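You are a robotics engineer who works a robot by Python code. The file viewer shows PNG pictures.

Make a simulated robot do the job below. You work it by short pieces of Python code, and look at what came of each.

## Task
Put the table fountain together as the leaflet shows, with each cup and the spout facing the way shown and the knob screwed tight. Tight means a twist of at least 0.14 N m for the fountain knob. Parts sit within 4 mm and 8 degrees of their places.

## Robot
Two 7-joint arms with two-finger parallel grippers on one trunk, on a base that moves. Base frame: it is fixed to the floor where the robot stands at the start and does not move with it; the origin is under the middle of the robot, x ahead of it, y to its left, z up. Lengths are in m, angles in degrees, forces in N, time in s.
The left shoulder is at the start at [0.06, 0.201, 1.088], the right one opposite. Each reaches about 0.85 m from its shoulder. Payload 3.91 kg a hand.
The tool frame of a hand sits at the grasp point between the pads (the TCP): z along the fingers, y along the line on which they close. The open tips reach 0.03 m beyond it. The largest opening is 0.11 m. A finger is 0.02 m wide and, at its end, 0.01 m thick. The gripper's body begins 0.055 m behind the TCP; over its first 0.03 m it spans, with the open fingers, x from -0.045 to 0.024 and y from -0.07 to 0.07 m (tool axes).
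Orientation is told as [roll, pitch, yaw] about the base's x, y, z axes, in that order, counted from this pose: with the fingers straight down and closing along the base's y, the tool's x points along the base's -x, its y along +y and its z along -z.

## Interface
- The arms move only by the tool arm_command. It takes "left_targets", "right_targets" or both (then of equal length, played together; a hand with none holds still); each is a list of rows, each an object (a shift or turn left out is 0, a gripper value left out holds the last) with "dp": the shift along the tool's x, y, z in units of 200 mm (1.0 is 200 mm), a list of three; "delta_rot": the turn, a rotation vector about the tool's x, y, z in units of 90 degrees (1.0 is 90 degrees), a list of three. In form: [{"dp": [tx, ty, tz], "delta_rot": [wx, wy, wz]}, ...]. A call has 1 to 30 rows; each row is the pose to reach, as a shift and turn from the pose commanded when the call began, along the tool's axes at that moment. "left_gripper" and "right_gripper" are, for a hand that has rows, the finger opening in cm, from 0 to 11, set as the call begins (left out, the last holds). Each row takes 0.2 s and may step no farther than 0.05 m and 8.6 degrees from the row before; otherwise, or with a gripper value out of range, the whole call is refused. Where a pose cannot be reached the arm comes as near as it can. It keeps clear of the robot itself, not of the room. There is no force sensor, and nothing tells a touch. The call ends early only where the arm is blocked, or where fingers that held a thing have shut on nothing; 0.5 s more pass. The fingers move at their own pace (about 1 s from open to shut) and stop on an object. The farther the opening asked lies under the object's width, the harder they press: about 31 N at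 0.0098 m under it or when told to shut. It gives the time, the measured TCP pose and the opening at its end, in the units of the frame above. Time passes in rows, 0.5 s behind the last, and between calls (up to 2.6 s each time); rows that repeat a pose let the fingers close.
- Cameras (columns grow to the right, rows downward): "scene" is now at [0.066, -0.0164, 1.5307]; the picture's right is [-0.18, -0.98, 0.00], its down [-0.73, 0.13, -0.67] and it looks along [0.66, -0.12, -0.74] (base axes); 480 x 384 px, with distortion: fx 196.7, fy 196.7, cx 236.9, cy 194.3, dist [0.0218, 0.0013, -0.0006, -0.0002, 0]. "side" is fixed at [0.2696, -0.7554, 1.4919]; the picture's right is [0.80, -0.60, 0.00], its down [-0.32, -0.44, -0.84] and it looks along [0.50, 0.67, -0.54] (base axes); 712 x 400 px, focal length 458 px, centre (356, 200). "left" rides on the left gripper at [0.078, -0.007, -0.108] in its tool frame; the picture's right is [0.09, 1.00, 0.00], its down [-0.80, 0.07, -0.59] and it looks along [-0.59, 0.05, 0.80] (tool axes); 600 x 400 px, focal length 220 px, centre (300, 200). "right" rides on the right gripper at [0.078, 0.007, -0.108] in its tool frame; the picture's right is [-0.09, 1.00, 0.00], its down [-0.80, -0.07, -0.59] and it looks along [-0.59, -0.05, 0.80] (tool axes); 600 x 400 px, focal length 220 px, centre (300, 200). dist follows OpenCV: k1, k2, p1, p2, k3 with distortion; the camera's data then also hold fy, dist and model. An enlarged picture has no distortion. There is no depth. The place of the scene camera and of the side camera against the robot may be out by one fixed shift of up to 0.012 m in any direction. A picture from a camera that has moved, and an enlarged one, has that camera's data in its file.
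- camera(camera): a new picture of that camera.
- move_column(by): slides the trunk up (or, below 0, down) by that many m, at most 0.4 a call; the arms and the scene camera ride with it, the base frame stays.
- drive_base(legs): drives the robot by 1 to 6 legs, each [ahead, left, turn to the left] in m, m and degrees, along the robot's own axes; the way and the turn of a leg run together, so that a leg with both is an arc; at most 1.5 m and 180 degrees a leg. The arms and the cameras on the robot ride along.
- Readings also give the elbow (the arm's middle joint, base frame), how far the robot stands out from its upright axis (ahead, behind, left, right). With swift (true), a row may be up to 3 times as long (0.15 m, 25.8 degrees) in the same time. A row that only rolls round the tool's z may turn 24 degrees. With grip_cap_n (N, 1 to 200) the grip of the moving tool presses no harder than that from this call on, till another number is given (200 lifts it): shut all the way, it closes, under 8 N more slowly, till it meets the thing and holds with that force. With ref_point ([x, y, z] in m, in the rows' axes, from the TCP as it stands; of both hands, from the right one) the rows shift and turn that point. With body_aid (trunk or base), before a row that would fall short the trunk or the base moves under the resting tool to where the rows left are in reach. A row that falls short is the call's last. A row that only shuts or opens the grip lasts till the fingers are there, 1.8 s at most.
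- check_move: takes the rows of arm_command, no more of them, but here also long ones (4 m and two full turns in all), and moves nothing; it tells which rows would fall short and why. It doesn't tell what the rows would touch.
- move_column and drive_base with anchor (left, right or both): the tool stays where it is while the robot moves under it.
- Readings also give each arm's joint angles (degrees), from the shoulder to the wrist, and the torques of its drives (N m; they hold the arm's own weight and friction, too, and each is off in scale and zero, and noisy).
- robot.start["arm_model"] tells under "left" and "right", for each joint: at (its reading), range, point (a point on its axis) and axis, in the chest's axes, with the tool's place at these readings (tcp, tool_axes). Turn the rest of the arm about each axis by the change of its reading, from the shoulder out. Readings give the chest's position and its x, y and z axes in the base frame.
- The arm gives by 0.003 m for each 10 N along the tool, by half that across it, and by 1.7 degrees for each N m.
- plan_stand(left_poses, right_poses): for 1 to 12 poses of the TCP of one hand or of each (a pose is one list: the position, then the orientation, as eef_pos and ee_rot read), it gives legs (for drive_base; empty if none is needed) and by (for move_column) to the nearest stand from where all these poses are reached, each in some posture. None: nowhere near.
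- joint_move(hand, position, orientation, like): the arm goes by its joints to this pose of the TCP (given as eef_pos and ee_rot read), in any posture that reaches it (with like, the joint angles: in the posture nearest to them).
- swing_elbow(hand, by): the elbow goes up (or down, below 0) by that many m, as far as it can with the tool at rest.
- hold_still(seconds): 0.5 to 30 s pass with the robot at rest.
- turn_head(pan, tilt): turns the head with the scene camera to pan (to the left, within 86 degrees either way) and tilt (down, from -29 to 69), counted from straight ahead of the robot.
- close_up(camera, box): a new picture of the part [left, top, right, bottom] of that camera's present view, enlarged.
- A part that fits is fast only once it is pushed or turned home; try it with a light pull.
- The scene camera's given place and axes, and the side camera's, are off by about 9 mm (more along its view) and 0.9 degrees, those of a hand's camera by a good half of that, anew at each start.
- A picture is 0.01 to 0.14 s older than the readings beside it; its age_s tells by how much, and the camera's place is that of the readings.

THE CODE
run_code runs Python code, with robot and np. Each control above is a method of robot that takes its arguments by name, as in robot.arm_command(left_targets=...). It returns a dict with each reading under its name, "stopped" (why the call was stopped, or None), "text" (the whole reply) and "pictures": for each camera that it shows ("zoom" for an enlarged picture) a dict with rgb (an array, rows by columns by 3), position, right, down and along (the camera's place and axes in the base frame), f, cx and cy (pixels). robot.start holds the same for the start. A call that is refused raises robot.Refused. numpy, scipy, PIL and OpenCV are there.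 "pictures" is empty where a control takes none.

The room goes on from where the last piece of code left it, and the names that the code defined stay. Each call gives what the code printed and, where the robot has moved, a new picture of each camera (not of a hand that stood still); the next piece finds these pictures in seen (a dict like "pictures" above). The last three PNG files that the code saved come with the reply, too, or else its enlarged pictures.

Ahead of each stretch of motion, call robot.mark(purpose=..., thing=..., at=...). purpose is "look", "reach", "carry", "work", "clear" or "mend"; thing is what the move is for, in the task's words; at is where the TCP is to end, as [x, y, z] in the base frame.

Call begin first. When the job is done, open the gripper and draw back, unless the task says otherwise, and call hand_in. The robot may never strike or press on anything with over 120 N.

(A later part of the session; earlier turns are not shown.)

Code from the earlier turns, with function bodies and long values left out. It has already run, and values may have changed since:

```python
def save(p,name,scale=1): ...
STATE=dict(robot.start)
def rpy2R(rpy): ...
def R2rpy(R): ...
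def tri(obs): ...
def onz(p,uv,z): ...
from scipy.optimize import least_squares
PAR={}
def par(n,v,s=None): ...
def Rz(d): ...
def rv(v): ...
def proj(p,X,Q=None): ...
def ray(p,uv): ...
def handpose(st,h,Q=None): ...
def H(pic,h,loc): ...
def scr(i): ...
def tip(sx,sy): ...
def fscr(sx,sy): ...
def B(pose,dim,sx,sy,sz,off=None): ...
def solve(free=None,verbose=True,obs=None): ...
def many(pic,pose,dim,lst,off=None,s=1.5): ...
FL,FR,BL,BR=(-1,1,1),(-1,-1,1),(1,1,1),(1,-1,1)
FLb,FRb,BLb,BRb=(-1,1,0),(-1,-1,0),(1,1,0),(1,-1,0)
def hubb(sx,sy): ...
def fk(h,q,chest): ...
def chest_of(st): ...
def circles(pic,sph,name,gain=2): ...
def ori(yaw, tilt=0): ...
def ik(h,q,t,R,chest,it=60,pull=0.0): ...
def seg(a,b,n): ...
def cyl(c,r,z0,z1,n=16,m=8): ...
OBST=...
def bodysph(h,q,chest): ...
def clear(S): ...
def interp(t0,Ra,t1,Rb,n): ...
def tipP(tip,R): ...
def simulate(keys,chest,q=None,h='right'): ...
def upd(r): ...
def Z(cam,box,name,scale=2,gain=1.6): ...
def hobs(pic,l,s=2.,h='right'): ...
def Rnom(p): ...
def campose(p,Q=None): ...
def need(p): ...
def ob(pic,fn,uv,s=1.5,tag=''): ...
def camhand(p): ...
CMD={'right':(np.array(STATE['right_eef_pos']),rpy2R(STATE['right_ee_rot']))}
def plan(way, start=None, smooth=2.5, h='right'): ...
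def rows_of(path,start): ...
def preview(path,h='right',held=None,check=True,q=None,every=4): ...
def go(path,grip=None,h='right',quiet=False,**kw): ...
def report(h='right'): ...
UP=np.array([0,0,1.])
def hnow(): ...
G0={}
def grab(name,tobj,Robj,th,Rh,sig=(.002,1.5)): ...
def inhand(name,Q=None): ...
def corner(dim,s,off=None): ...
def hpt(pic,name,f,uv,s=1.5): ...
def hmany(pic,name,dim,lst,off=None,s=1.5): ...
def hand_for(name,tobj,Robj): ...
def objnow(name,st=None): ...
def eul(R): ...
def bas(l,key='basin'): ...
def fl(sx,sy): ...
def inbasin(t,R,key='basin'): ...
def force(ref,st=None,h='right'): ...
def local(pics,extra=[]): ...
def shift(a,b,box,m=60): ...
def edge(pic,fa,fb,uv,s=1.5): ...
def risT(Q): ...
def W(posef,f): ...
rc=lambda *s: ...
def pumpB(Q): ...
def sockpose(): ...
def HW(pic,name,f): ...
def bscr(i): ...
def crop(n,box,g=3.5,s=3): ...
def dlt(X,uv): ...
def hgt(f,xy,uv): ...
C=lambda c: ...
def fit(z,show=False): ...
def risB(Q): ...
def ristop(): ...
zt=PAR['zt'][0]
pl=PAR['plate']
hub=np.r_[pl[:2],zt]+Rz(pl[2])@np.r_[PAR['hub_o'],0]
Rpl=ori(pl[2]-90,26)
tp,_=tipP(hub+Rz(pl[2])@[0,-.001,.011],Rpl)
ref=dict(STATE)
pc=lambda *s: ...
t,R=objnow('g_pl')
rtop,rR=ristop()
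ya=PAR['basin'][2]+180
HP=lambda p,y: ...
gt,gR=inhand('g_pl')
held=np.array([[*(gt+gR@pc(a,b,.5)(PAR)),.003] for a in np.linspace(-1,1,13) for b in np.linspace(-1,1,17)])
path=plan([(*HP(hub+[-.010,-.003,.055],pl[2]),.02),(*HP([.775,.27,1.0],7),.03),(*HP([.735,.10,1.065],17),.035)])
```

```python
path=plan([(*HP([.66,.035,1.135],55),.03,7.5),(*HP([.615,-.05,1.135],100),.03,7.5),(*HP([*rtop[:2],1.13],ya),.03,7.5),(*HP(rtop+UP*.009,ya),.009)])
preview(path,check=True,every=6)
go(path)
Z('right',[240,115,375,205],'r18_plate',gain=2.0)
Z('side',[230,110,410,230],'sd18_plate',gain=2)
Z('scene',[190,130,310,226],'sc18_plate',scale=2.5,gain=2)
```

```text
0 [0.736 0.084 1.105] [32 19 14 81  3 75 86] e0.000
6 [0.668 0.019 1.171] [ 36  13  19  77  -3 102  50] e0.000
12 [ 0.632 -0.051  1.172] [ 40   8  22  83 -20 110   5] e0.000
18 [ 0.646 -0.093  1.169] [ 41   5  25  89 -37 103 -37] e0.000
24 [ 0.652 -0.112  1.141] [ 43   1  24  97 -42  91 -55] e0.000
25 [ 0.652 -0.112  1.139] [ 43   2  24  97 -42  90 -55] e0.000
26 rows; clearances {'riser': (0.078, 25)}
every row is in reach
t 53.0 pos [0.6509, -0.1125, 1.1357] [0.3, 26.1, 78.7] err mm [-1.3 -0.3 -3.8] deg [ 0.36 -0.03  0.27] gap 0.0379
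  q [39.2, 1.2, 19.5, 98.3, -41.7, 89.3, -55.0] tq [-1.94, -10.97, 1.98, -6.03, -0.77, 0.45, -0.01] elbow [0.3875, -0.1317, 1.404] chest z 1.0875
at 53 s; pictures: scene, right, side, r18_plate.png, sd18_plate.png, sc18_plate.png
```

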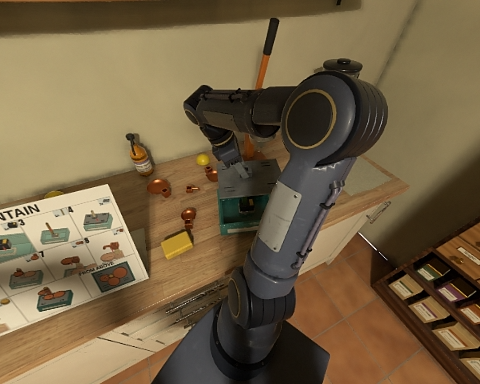

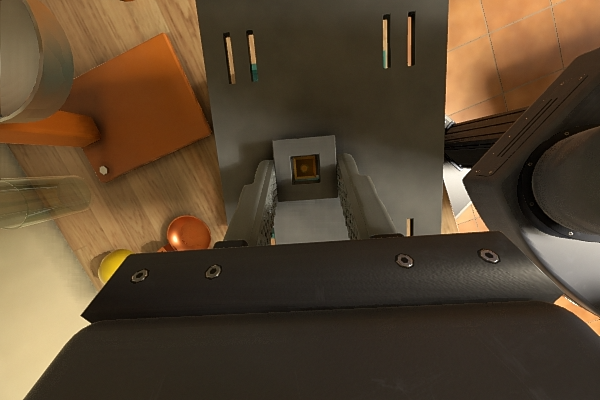

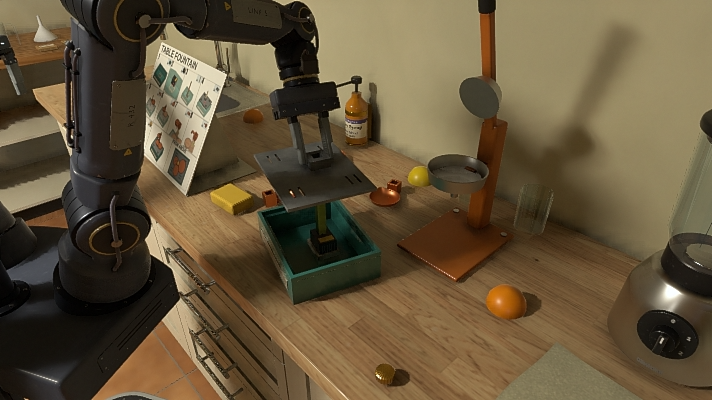

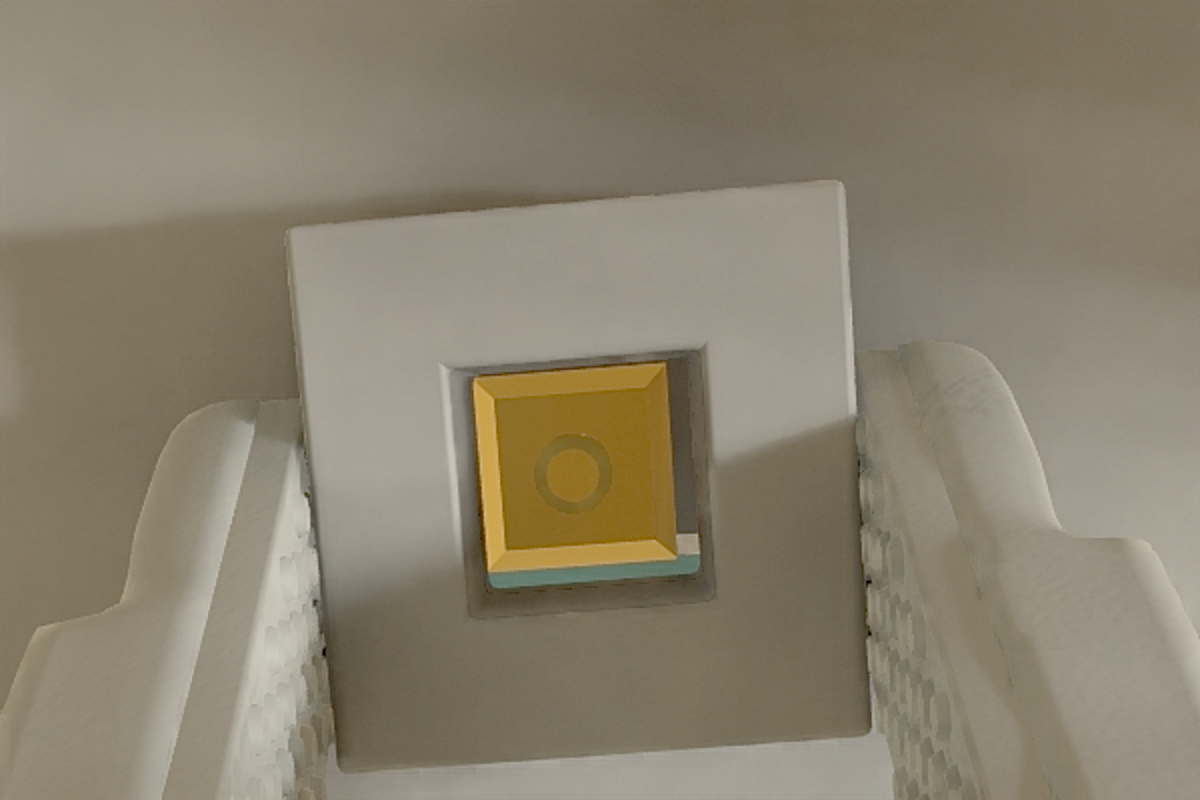

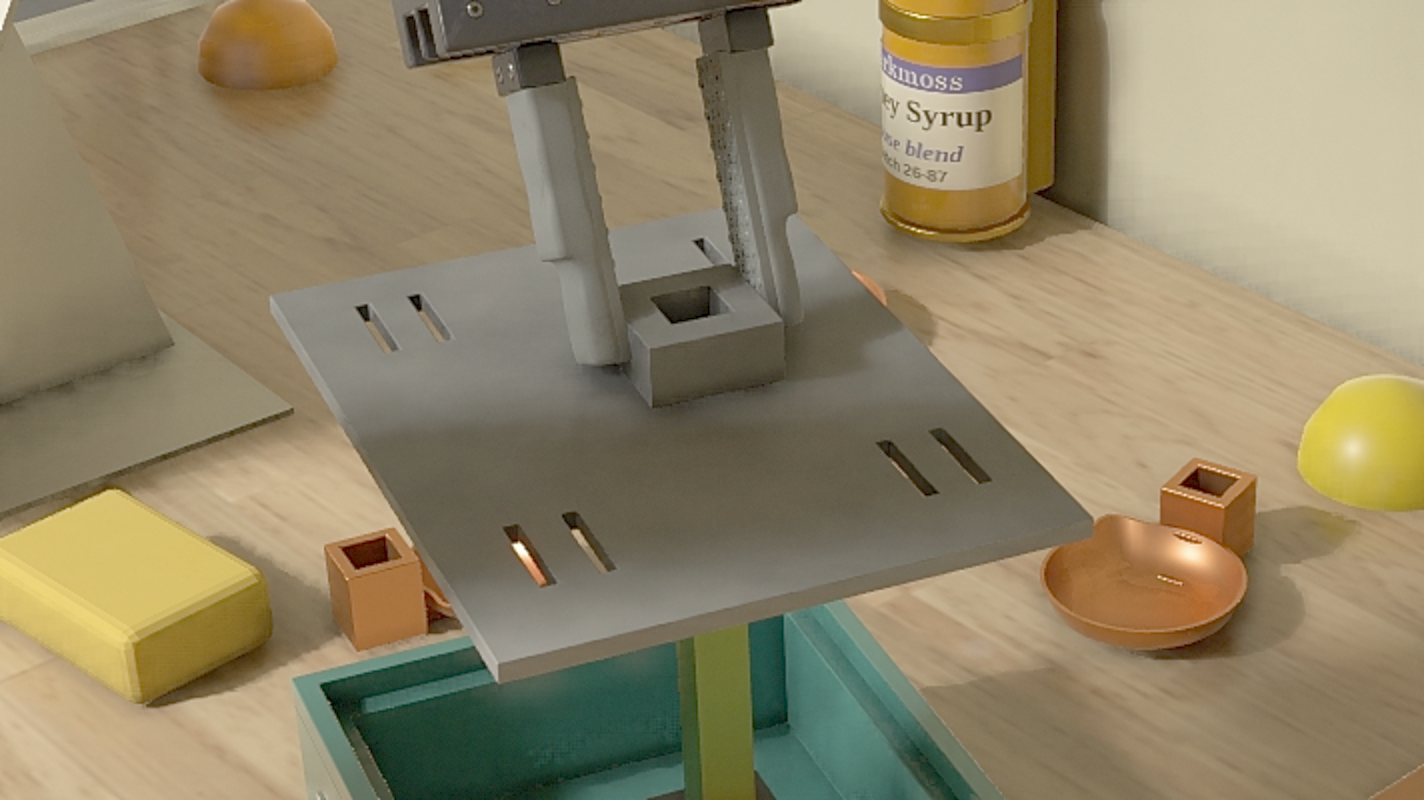

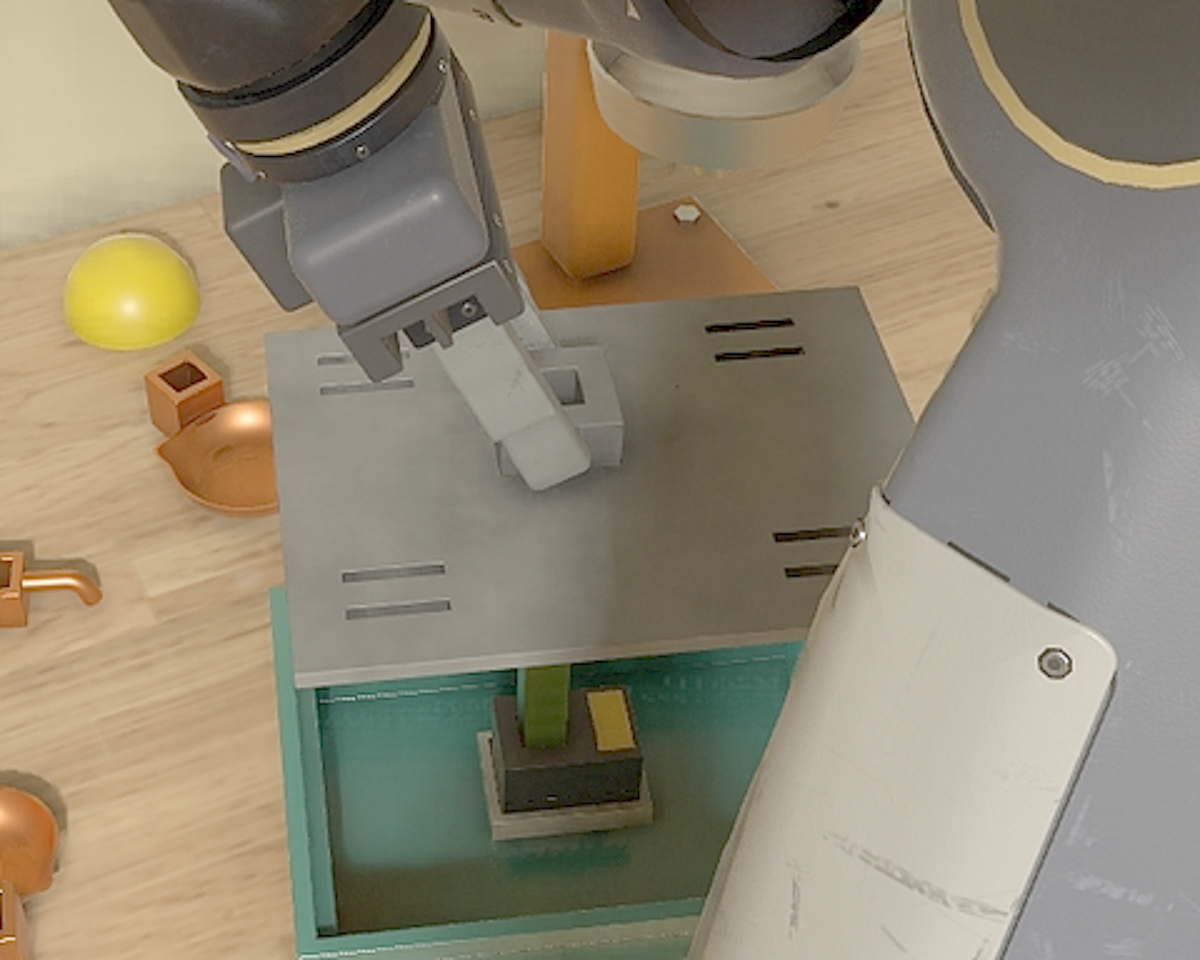

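```python
G0['g_pl2']=G0['g_pl'];par('g_pl2',PAR['g_pl'],[.001]*3+[1]*3)
hmany('r18_plate','g_pl2','hub_d',[(FL,(286,229)),(BL,(844,179)),(BR,(872,734)),(FR,(338,774))],s=3)
hmany('r18_plate','g_pl2','phole_d',[(FRb,(489,590)),(BRb,(701,573))],s=2)
for c,uv in [((-1,-1,1),(667,362)),((-1,1,1),(679,557)),((1,1,1),(487,573)),((1,-1,1),(472,378))]: ob('r18_plate',W(risB,rc(*c)),uv,2)
for c,uv in [(BL,(497,663)),(FL,(1093,520)),(BR,(270,296)),(BLb,(499,683))]: hpt('sd18_plate','g_pl2',pc(*c),uv)
hmany('sd18_plate','g_pl2','hub_d',[(BL,(649,348)),(FL,(783,321))])
hobs('sd18_plate',[(scr(2),(476,9))])
for c,uv in [(FR,(264,334)),(FL,(858,286)),(BR,(293,674))]: hpt('sc18_plate','g_pl2',pc(*c),uv,2)
many('sc18_plate','basin','basin_d',[(BL,(271,589))],s=2);many('sc18_plate','basin','frame_d',[(BL,(477,733)),(FL,(492,826)),(FR,(653,808))],'frame_o',s=2)
local(['r18_plate','sd18_plate','sc18_plate'],['g_pl2']);hnow();print('plate',*inbasin(*objnow('g_pl2')),'riser',*inbasin(*ristop()))
```

```text
g_pl2 [-0.0039  0.      0.0401  0.1375 -0.493   0.4426] +- [0.0002 0.0001 0.0003 0.1713 0.1673 0.1435]
rms 0.8984982036344383
  bad sd18_plate [270. 296.] [ 2.5183 -3.346 ]
  bad sd18_plate [649. 348.] [-0.7578  4.029 ]
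true hand [ 0.6512 -0.112   1.1355] [ 0.2998 26.0863 78.6731] minus cmd mm [-1.   0.2 -3.9] [ 0.37 -0.03  0.24]
plate [0.0156 0.0139 0.1865] [  -0.4057    0.0474 -179.9462] riser [0.0166 0.0135 0.1819] [-0.1643  0.1518  0.2735]
at 53 s; pictures: none, as the robot has not moved
```

```python
CMD['right']=hnow();ref=dict(STATE)
HP=lambda l:hand_for('g_pl2',bas(l),Rz(ya))
go(plan([(*HP([.0166,.0134,.178]),.004),(*HP([.0165,.0134,.16]),.009),(*HP([.016,.0133,.067]),.018)],smooth=2))
Z('side',[230,150,410,310],'sd19_plate',gain=2)
Z('right',[120,0,510,260],'r19_plate',gain=2.0)
Z('scene',[205,165,295,237],'sc19_plate',scale=2.5,gain=2)
```

```text
true hand [ 0.6512 -0.112   1.1355] [ 0.2998 26.0863 78.6731] minus cmd mm [-1.   0.2 -3.9] [ 0.37 -0.03  0.24]
t 55.7 pos [0.651, -0.1127, 1.0162] [0.5, 26.4, 78.7] err mm [-0.6 -0.3  0.3] deg [ 0.12  0.11 -0.01] gap 0.0379
  q [46.2, 11.3, 22.3, 109.9, -49.2, 72.8, -42.3] tq [-2.78, -13.0, 2.13, -4.71, -0.64, 0.62, 0.01] elbow [0.4427, -0.1391, 1.3819] chest z 1.087
at 56 s; pictures: scene, right, side, sd19_plate.png, r19_plate.png, sc19_plate.png
```

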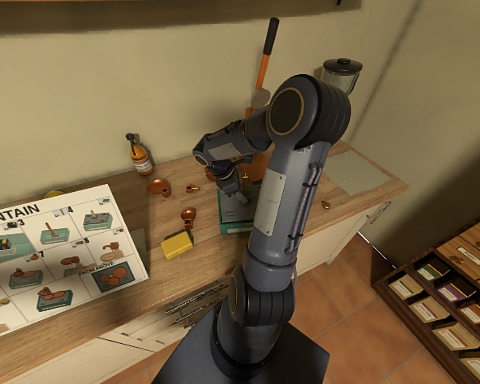

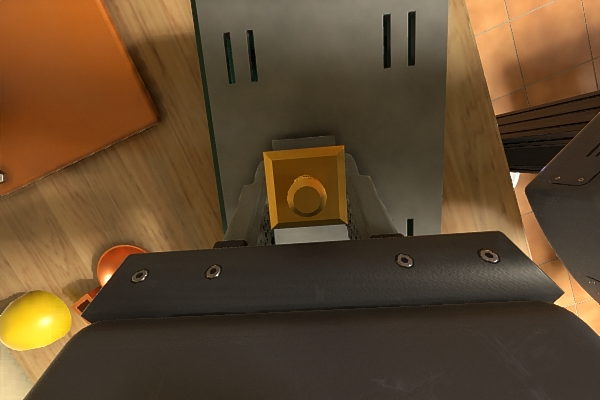

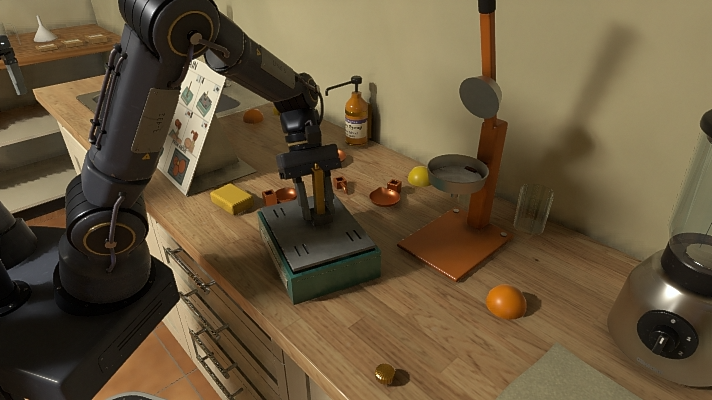

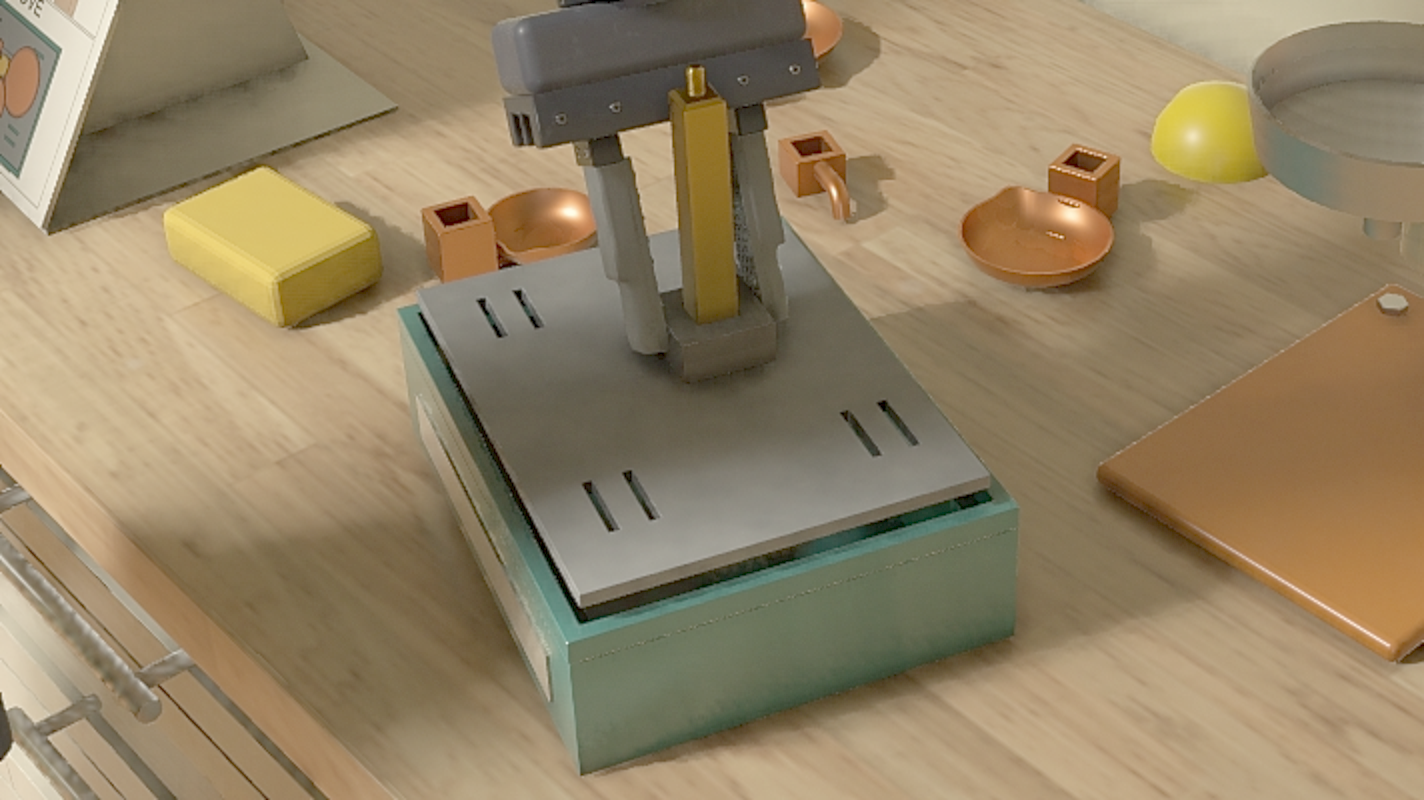

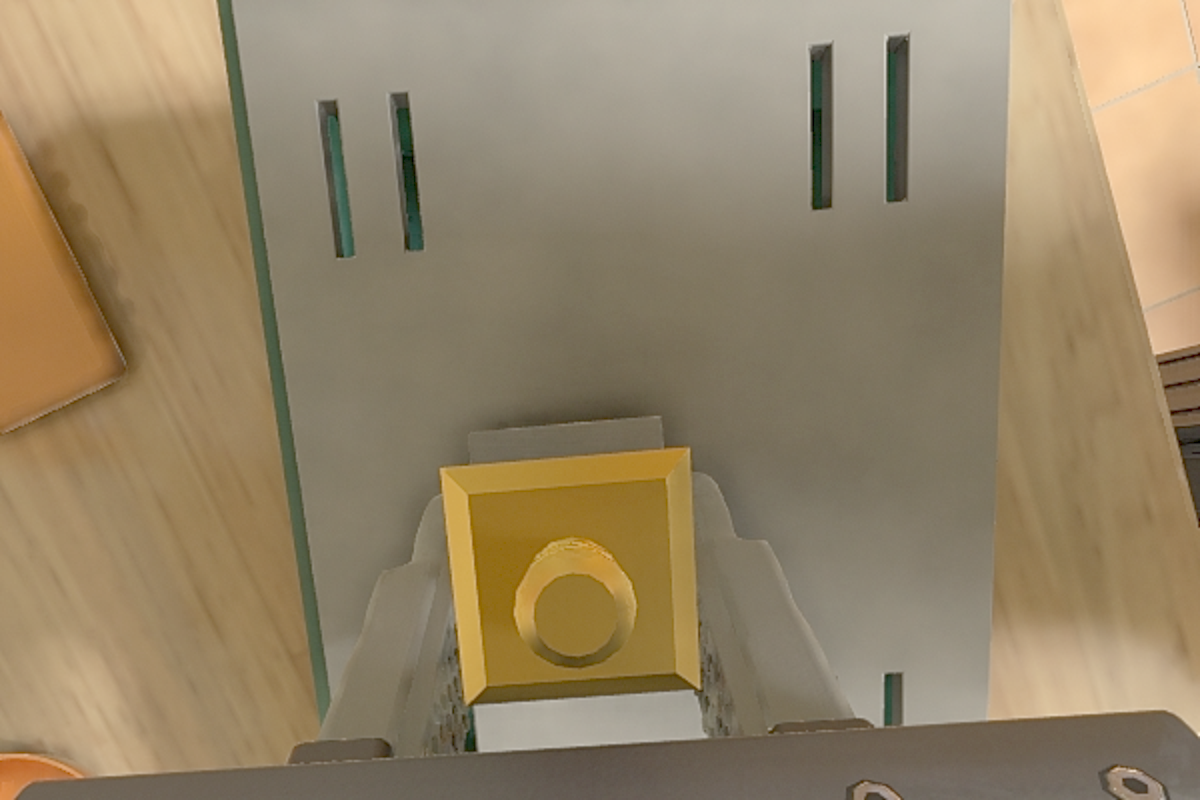

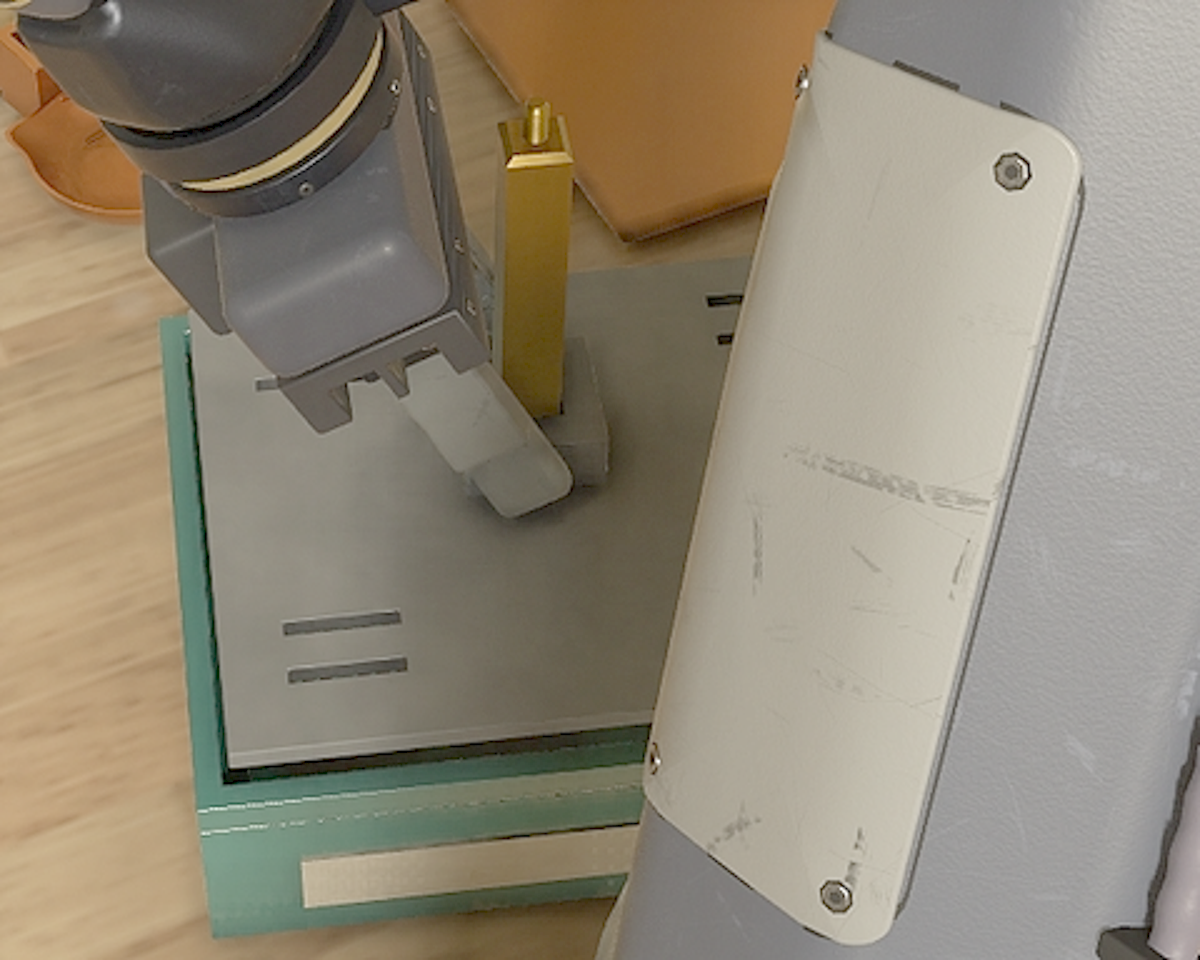

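```python
for c,uv in [(BL,(579,596)),(FL,(991,475)),(BR,(417,291)),(BLb,(580,609))]: hpt('sd19_plate','g_pl2',pc(*c),uv,1.2)
hobs('sd19_plate',[(scr(2),(561,119)),(scr(1),(615,107)),(scr(-1),(743,80)),(scr(-2),(796,69))],1.2)
hpt('sc19_plate','g_pl2',pc(*BR),(227,754),2);hpt('sc19_plate','g_pl2',pc(*BRb),(228,769),2)
many('sc19_plate','basin','basin_d',[(BL,(160,319)),(FL,(196,812)),(FLb,(213,938))],s=2);many('sc19_plate','basin','basin_i',[(FL,(224,784))],s=2)
edge('r19_plate',B('basin','basin_d',*BL),B('basin','basin_d',*BR),(217,1),2);edge('r19_plate',B('basin','basin_d',*BL),B('basin','basin_d',*BR),(319,715),2)
local(['r19_plate','sd19_plate','sc19_plate']);hnow();t,R=objnow('g_pl2');print('plate',*inbasin(t,R))
for c in (FLb,FRb,BLb,BRb): print(inbasin(t+R@pc(*c)(PAR),R)[0])
print(PAR['basin_i'],[proj('sd19_plate',B('basin','basin_d',*c)(PAR)).round() for c in(FL,FR,BR)])
```

```text
rms 0.7994568278873985
true hand [ 0.6505 -0.1128  1.0164] [ 0.4345 26.4316 78.7083] minus cmd mm [-1.1 -0.4  0.5] [0.07 0.06 0.03]
plate [0.0149 0.0127 0.0675] [  -0.0594   -0.0704 -179.9706]
[ 0.076  -0.1024  0.0673]
[0.0759 0.1013 0.0675]
[-0.0768 -0.1025  0.0675]
[-0.0769  0.1012  0.0677]
[0.078  0.103  0.0606] [array([397., 309.]), array([567., 643.]), array([1019.,  507.])]
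at 56 s; pictures: none, as the robot has not moved
```

```python
CMD['right']=hnow();ref=dict(STATE)
go([HP([.0155,.0133,z]) for z in (.064,.0605,.057,.053,.0505,.0488)]);print(force(ref))
Z('side',[230,150,410,310],'sd20_plate',gain=2)
Z('scene',[205,165,295,237],'sc20_plate',scale=2.5,gain=2)
```

```text
true hand [ 0.6505 -0.1128  1.0164] [ 0.4345 26.4316 78.7083] minus cmd mm [-1.1 -0.4  0.5] [0.07 0.06 0.03]
t 57.3 pos [0.6525, -0.1127, 1.0004] [0.3, 26.5, 78.7] err mm [ 1.4 -0.4  2.7] deg [-0.02 -0.05  0.08] gap 0.0379
  q [46.1, 13.5, 21.5, 110.5, -51.0, 70.7, -40.1] tq [-2.39, -8.31, 1.64, -3.04, -0.08, -0.12, -0.06] elbow [0.451, -0.1377, 1.3783] chest z 1.0877
[-0.2 -0.1 10.7]
at 57 s; pictures: scene, right, side, sd20_plate.png, sc20_plate.png
```

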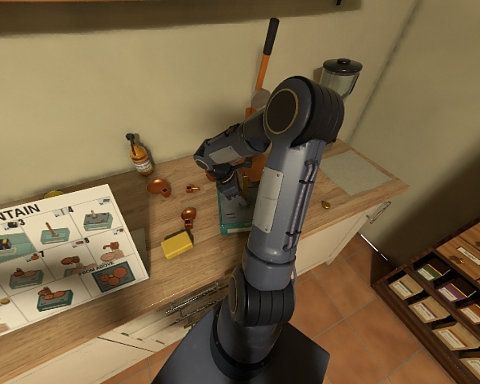

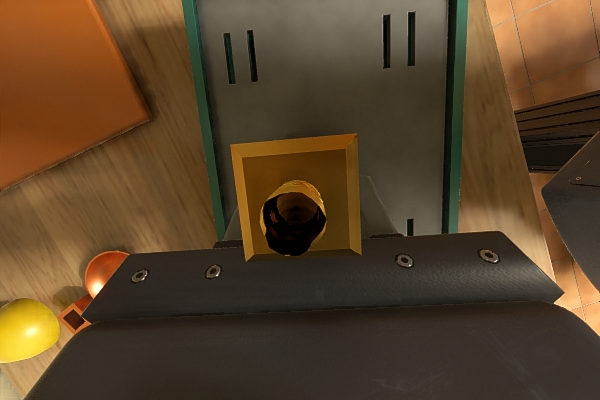

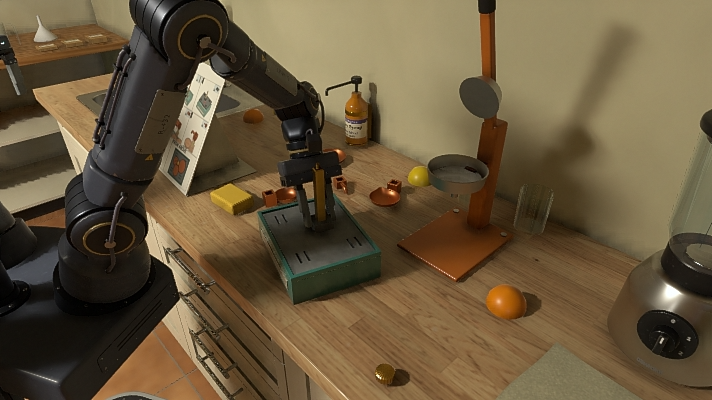

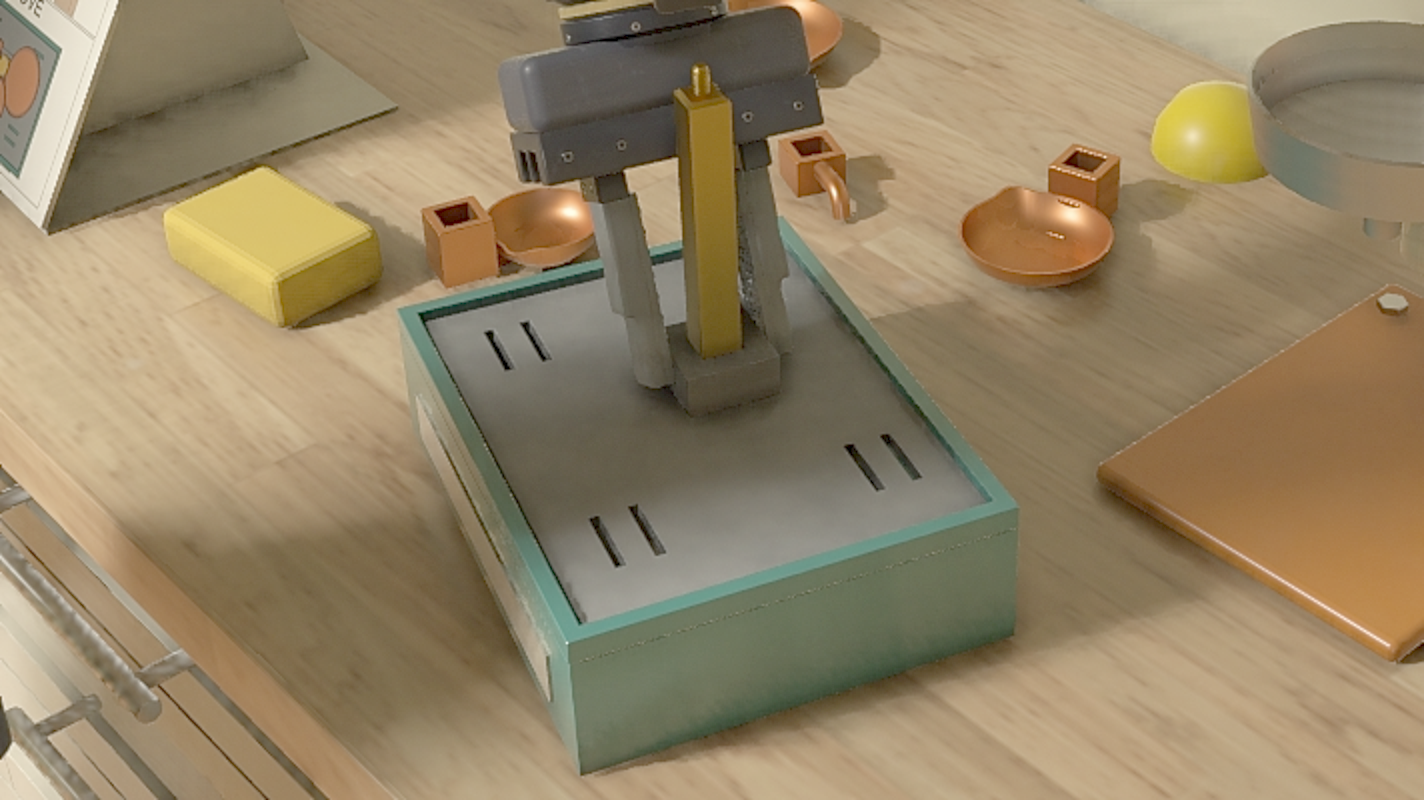

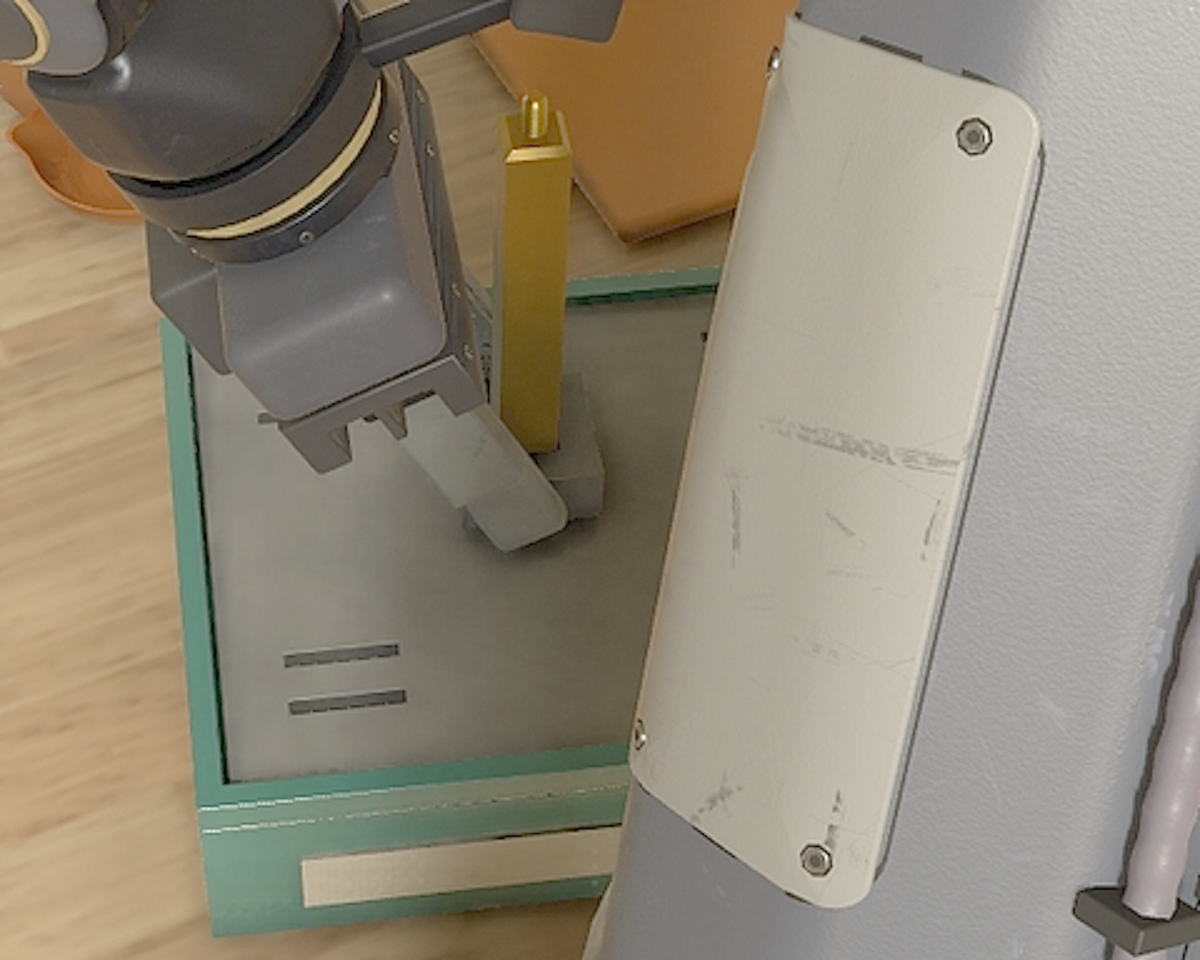

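```python
hobs('sd20_plate',[(scr(2),(568,157)),(scr(1),(621,145)),(scr(-1),(748,117)),(scr(-2),(798,105))],1.2)
hpt('sc20_plate','g_pl2',corner('hub_d',BL),(604,475),2.5);hpt('sc20_plate','g_pl2',corner('hub_d',FL),(581,372),2.5)
many('sc20_plate','basin','basin_d',[(BL,(160,319)),(FL,(196,811)),(FLb,(213,937))],s=2)
local(['sd20_plate','sc20_plate']);print('plate',*inbasin(*objnow('g_pl2')))
t,R=HP([.0155,.0133,.0508])
robot.mark(purpose='clear',thing='cover plate',at=(t-R[:,2]*.05).tolist())
go([(t,R)],grip=5.0)
def rim(c,obs):
    p=PAR[c]
    def f(x):
        C=np.r_[p[:2],0]+Rz(p[2])@[x[0],0,0]
        return [np.linalg.norm((onz(n,uv,zt+x[1])-C)[:2])-x[2] for n,uv in obs]
    s=least_squares(f,[.05,.02,.04]);print(c,'bowl centre,height,radius',s.x,np.abs(s.fun).max())
rim('cupL',[('sd_cups',(155,187)),('sd_cups',(340,99)),('sd_cups',(526,180)),('r1_cups',(848,675)),('r1_cups',(760,738)),('r1_cups',(654,660)),('sc_cups',(79,410)),('sc_cups',(240,306))])
rim('cupM',[('sd_cups',(789,640)),('sd_cups',(1142,650)),('sd_cups',(970,740)),('r1_cups',(80,380)),('r1_cups',(140,471)),('sc_cups',(1097,320)),('sc_cups',(1000,259))])
rim('cupS',[('sd_pump',(1294,195)),('sd_pump',(1180,137)),('r1_cups',(642,205)),('r1_cups',(730,291)),('r1_cups',(806,220)),('sc_pump',(434,90)),('sc_pump',(535,14))])
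def cuppose(c): p=PAR[c];return np.r_[p[:2],PAR['zt'][0]],Rz(p[2])
ct,cR=cuppose('cupL');Rc=ori(PAR['cupL'][2],-40);tc,_=tipP(ct+cR@[.001,0,.013],Rc)
OBST['cupS']=np.r_[cyl(PAR['cupS'],.018,.92,.941),cyl([.685,.081],.028,.92,.935)]
OBST['basin']=np.array([bas([a*.0845,b*.11,.06]) for a in np.linspace(-1,1,12) for b in np.linspace(-1,1,15)])
path=plan([(t-R[:,2]*.04+[.002,.01,0],R,.02),(*tipP([.68,-.02,1.04],ori(70,14)),.035,7),(*tipP([.78,.10,1.02],ori(40,-28)),.035,7),(tc-Rc[:,2]*.02+UP*.02,Rc,.025,7)])
q=preview(path,every=2);q=preview(plan([(tc,Rc,.01)],start=path[-1]),q=q,check=False)
Re=ori(PAR['basin'][2]-90,-40)
p2=plan([(tc+UP*.05,Rc,.025),(*tipP([.79,.06,1.12],ori(10,-40)),.035,7.5),(*tipP([.72,-.08,1.15],ori(-50,-40)),.035,7.5),(*tipP([*rtop[:2],1.145],Re),.035,7.5),(*tipP([*rtop[:2],1.0],Re),.035,7.5)],start=(tc,Rc));preview(p2,q=q,check=False,every=2)
```

```text
rms 0.37565254290041294
plate [0.0167 0.0133 0.0516] [   0.0175    0.0787 -179.9079]
t 58.0 pos [0.6521, -0.1122, 0.9999] [0.3, 26.5, 78.7] err mm [1.  0.1 0.2] deg [-0.02 -0.05  0.08] gap 0.0497
  q [46.0, 13.5, 21.5, 110.7, -51.0, 70.7, -39.9] tq [-2.31, -10.32, 1.51, -3.64, -0.49, 0.09, 0.05] elbow [0.451, -0.1377, 1.3783] chest z 1.0875
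cupL bowl centre,height,radius [0.0569 0.0153 0.044 ] 0.0004844079150138625
cupM bowl centre,height,radius [0.047  0.0149 0.0366] 0.0017176352985395354
cupS bowl centre,height,radius [0.041  0.0151 0.028 ] 0.0005900680493773174
0 [ 0.652 -0.11   1.003] [ 45  13  22 110 -51  72 -40] e0.000
2 [ 0.656 -0.089  1.027] [ 43  13  24 108 -48  76 -40] e0.000
4 [ 0.673 -0.041  1.056] [ 40  13  27 101 -40  80 -37] e0.000
6 [0.695 0.002 1.066] [ 39  14  28  96 -34  76 -31] e0.000
8 [0.718 0.03  1.06 ] [ 40  14  28  97 -29  65 -25] e0.000
10 [0.742 0.058 1.054] [ 41  15  28  98 -27  52 -18] e0.000
12 [0.764 0.086 1.045] [ 40  16  27 101 -27  37  -9] e0.000
14 [0.784 0.112 1.016] [ 34  20  20 104 -37  22   7] e0.000
16 [0.799 0.131 0.987] [ 18  25   1 106 -52   8  28] e0.000
17 [0.801 0.134 0.983] [ 14  26  -4 106 -54   6  32] e0.000
18 rows; clearances {'riser': (0.02, 0), 'basin': (0.066, 0), 'cupS': (0.057, 17)}
every row is in reach
0 [0.802 0.135 0.981] [ 13  26  -4 106 -54   5  32] e0.000
4 [0.81  0.14  0.953] [  9  32 -12 104 -54   0  34] e0.000
6 [0.812 0.141 0.947] [  8  33 -14 104 -54  -1  35] e0.000
7 rows; clearances {'cupS': (0.025, 6), 'basin': (0.072, 3)}
0 [0.812 0.141 0.952] [  9  32 -12 104 -54   0  35] e0.000
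2 [0.811 0.138 0.991] [ 16  26   0 103 -54   9  32] e0.000
4 [0.798 0.113 1.046] [ 16  17   2 105 -50  17  33] e0.000
6 [0.782 0.079 1.104] [ 13   8   2 106 -48  27  37] e0.000
8 [0.766 0.047 1.143] [ 11   2   2 106 -51  38  47] e0.000
10 [0.75  0.017 1.153] [  9  -1   2 107 -58  48  64] e0.000
12 [ 0.735 -0.013  1.16 ] [  9  -2   3 107 -62  58  78] e0.000
14 [ 0.719 -0.043  1.167] [  9  -2   4 106 -62  69  88] e0.000
16 [ 0.704 -0.067  1.172] [  9  -1   3 104 -62  78  98] e0.000
18 [ 0.688 -0.08   1.171] [ 10   1   3 101 -60  87 108] e0.000
20 [ 0.673 -0.092  1.17 ] [ 11   4   2  98 -56  94 118] e0.000
22 [ 0.658 -0.104  1.165] [ 12   5   0  96 -52 100 127] e0.000
24 [ 0.653 -0.108  1.119] [ 14   8  -2 100 -51  94 134] e0.000
26 [ 0.653 -0.108  1.052] [ 16  14  -3 106 -52  84 141] e0.000
28 [ 0.653 -0.108  1.023] [ 18  17  -4 108 -53  80 144] e0.000
29 rows; clearances {'cupS': (0.03, 0), 'basin': (0.074, 0), 'riser': (0.026, 28)}
at 58 s; pictures: scene, right, side
```

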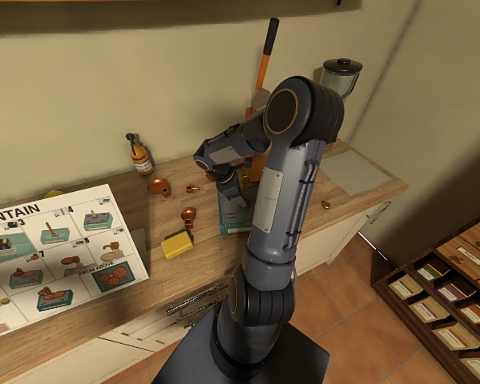

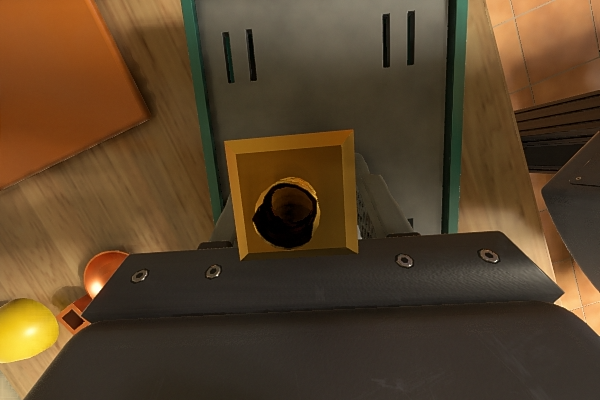

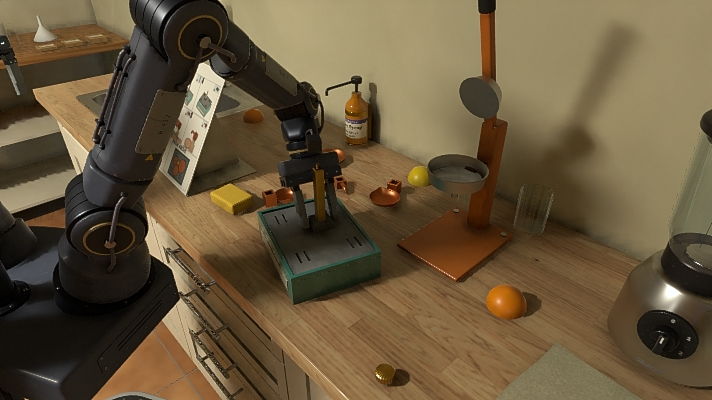

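```python
robot.mark(purpose='reach',thing='big cup',at=tc.tolist())
go(path,grip=4.4)
Z('right',[210,80,405,210],'r21_cup',gain=1.8)
Z('side',[255,115,385,188],'sd21_cup',gain=2)
```

```text
t 62.0 pos [0.8039, 0.1327, 0.9828] [-0.3, -40.3, 31.6] err mm [ 2.7 -1.5  0.2] deg [-0.04 -0.38 -0.29] gap 0.0437
  q [13.0, 25.9, -5.3, 105.8, -53.2, 5.1, 31.4] tq [-4.11, -13.03, 1.73, -4.45, -0.17, -0.66, 0.06] elbow [0.5086, -0.0625, 1.3617] chest z 1.0865
at 62 s; pictures: scene, right, side, r21_cup.png, sd21_cup.png
```

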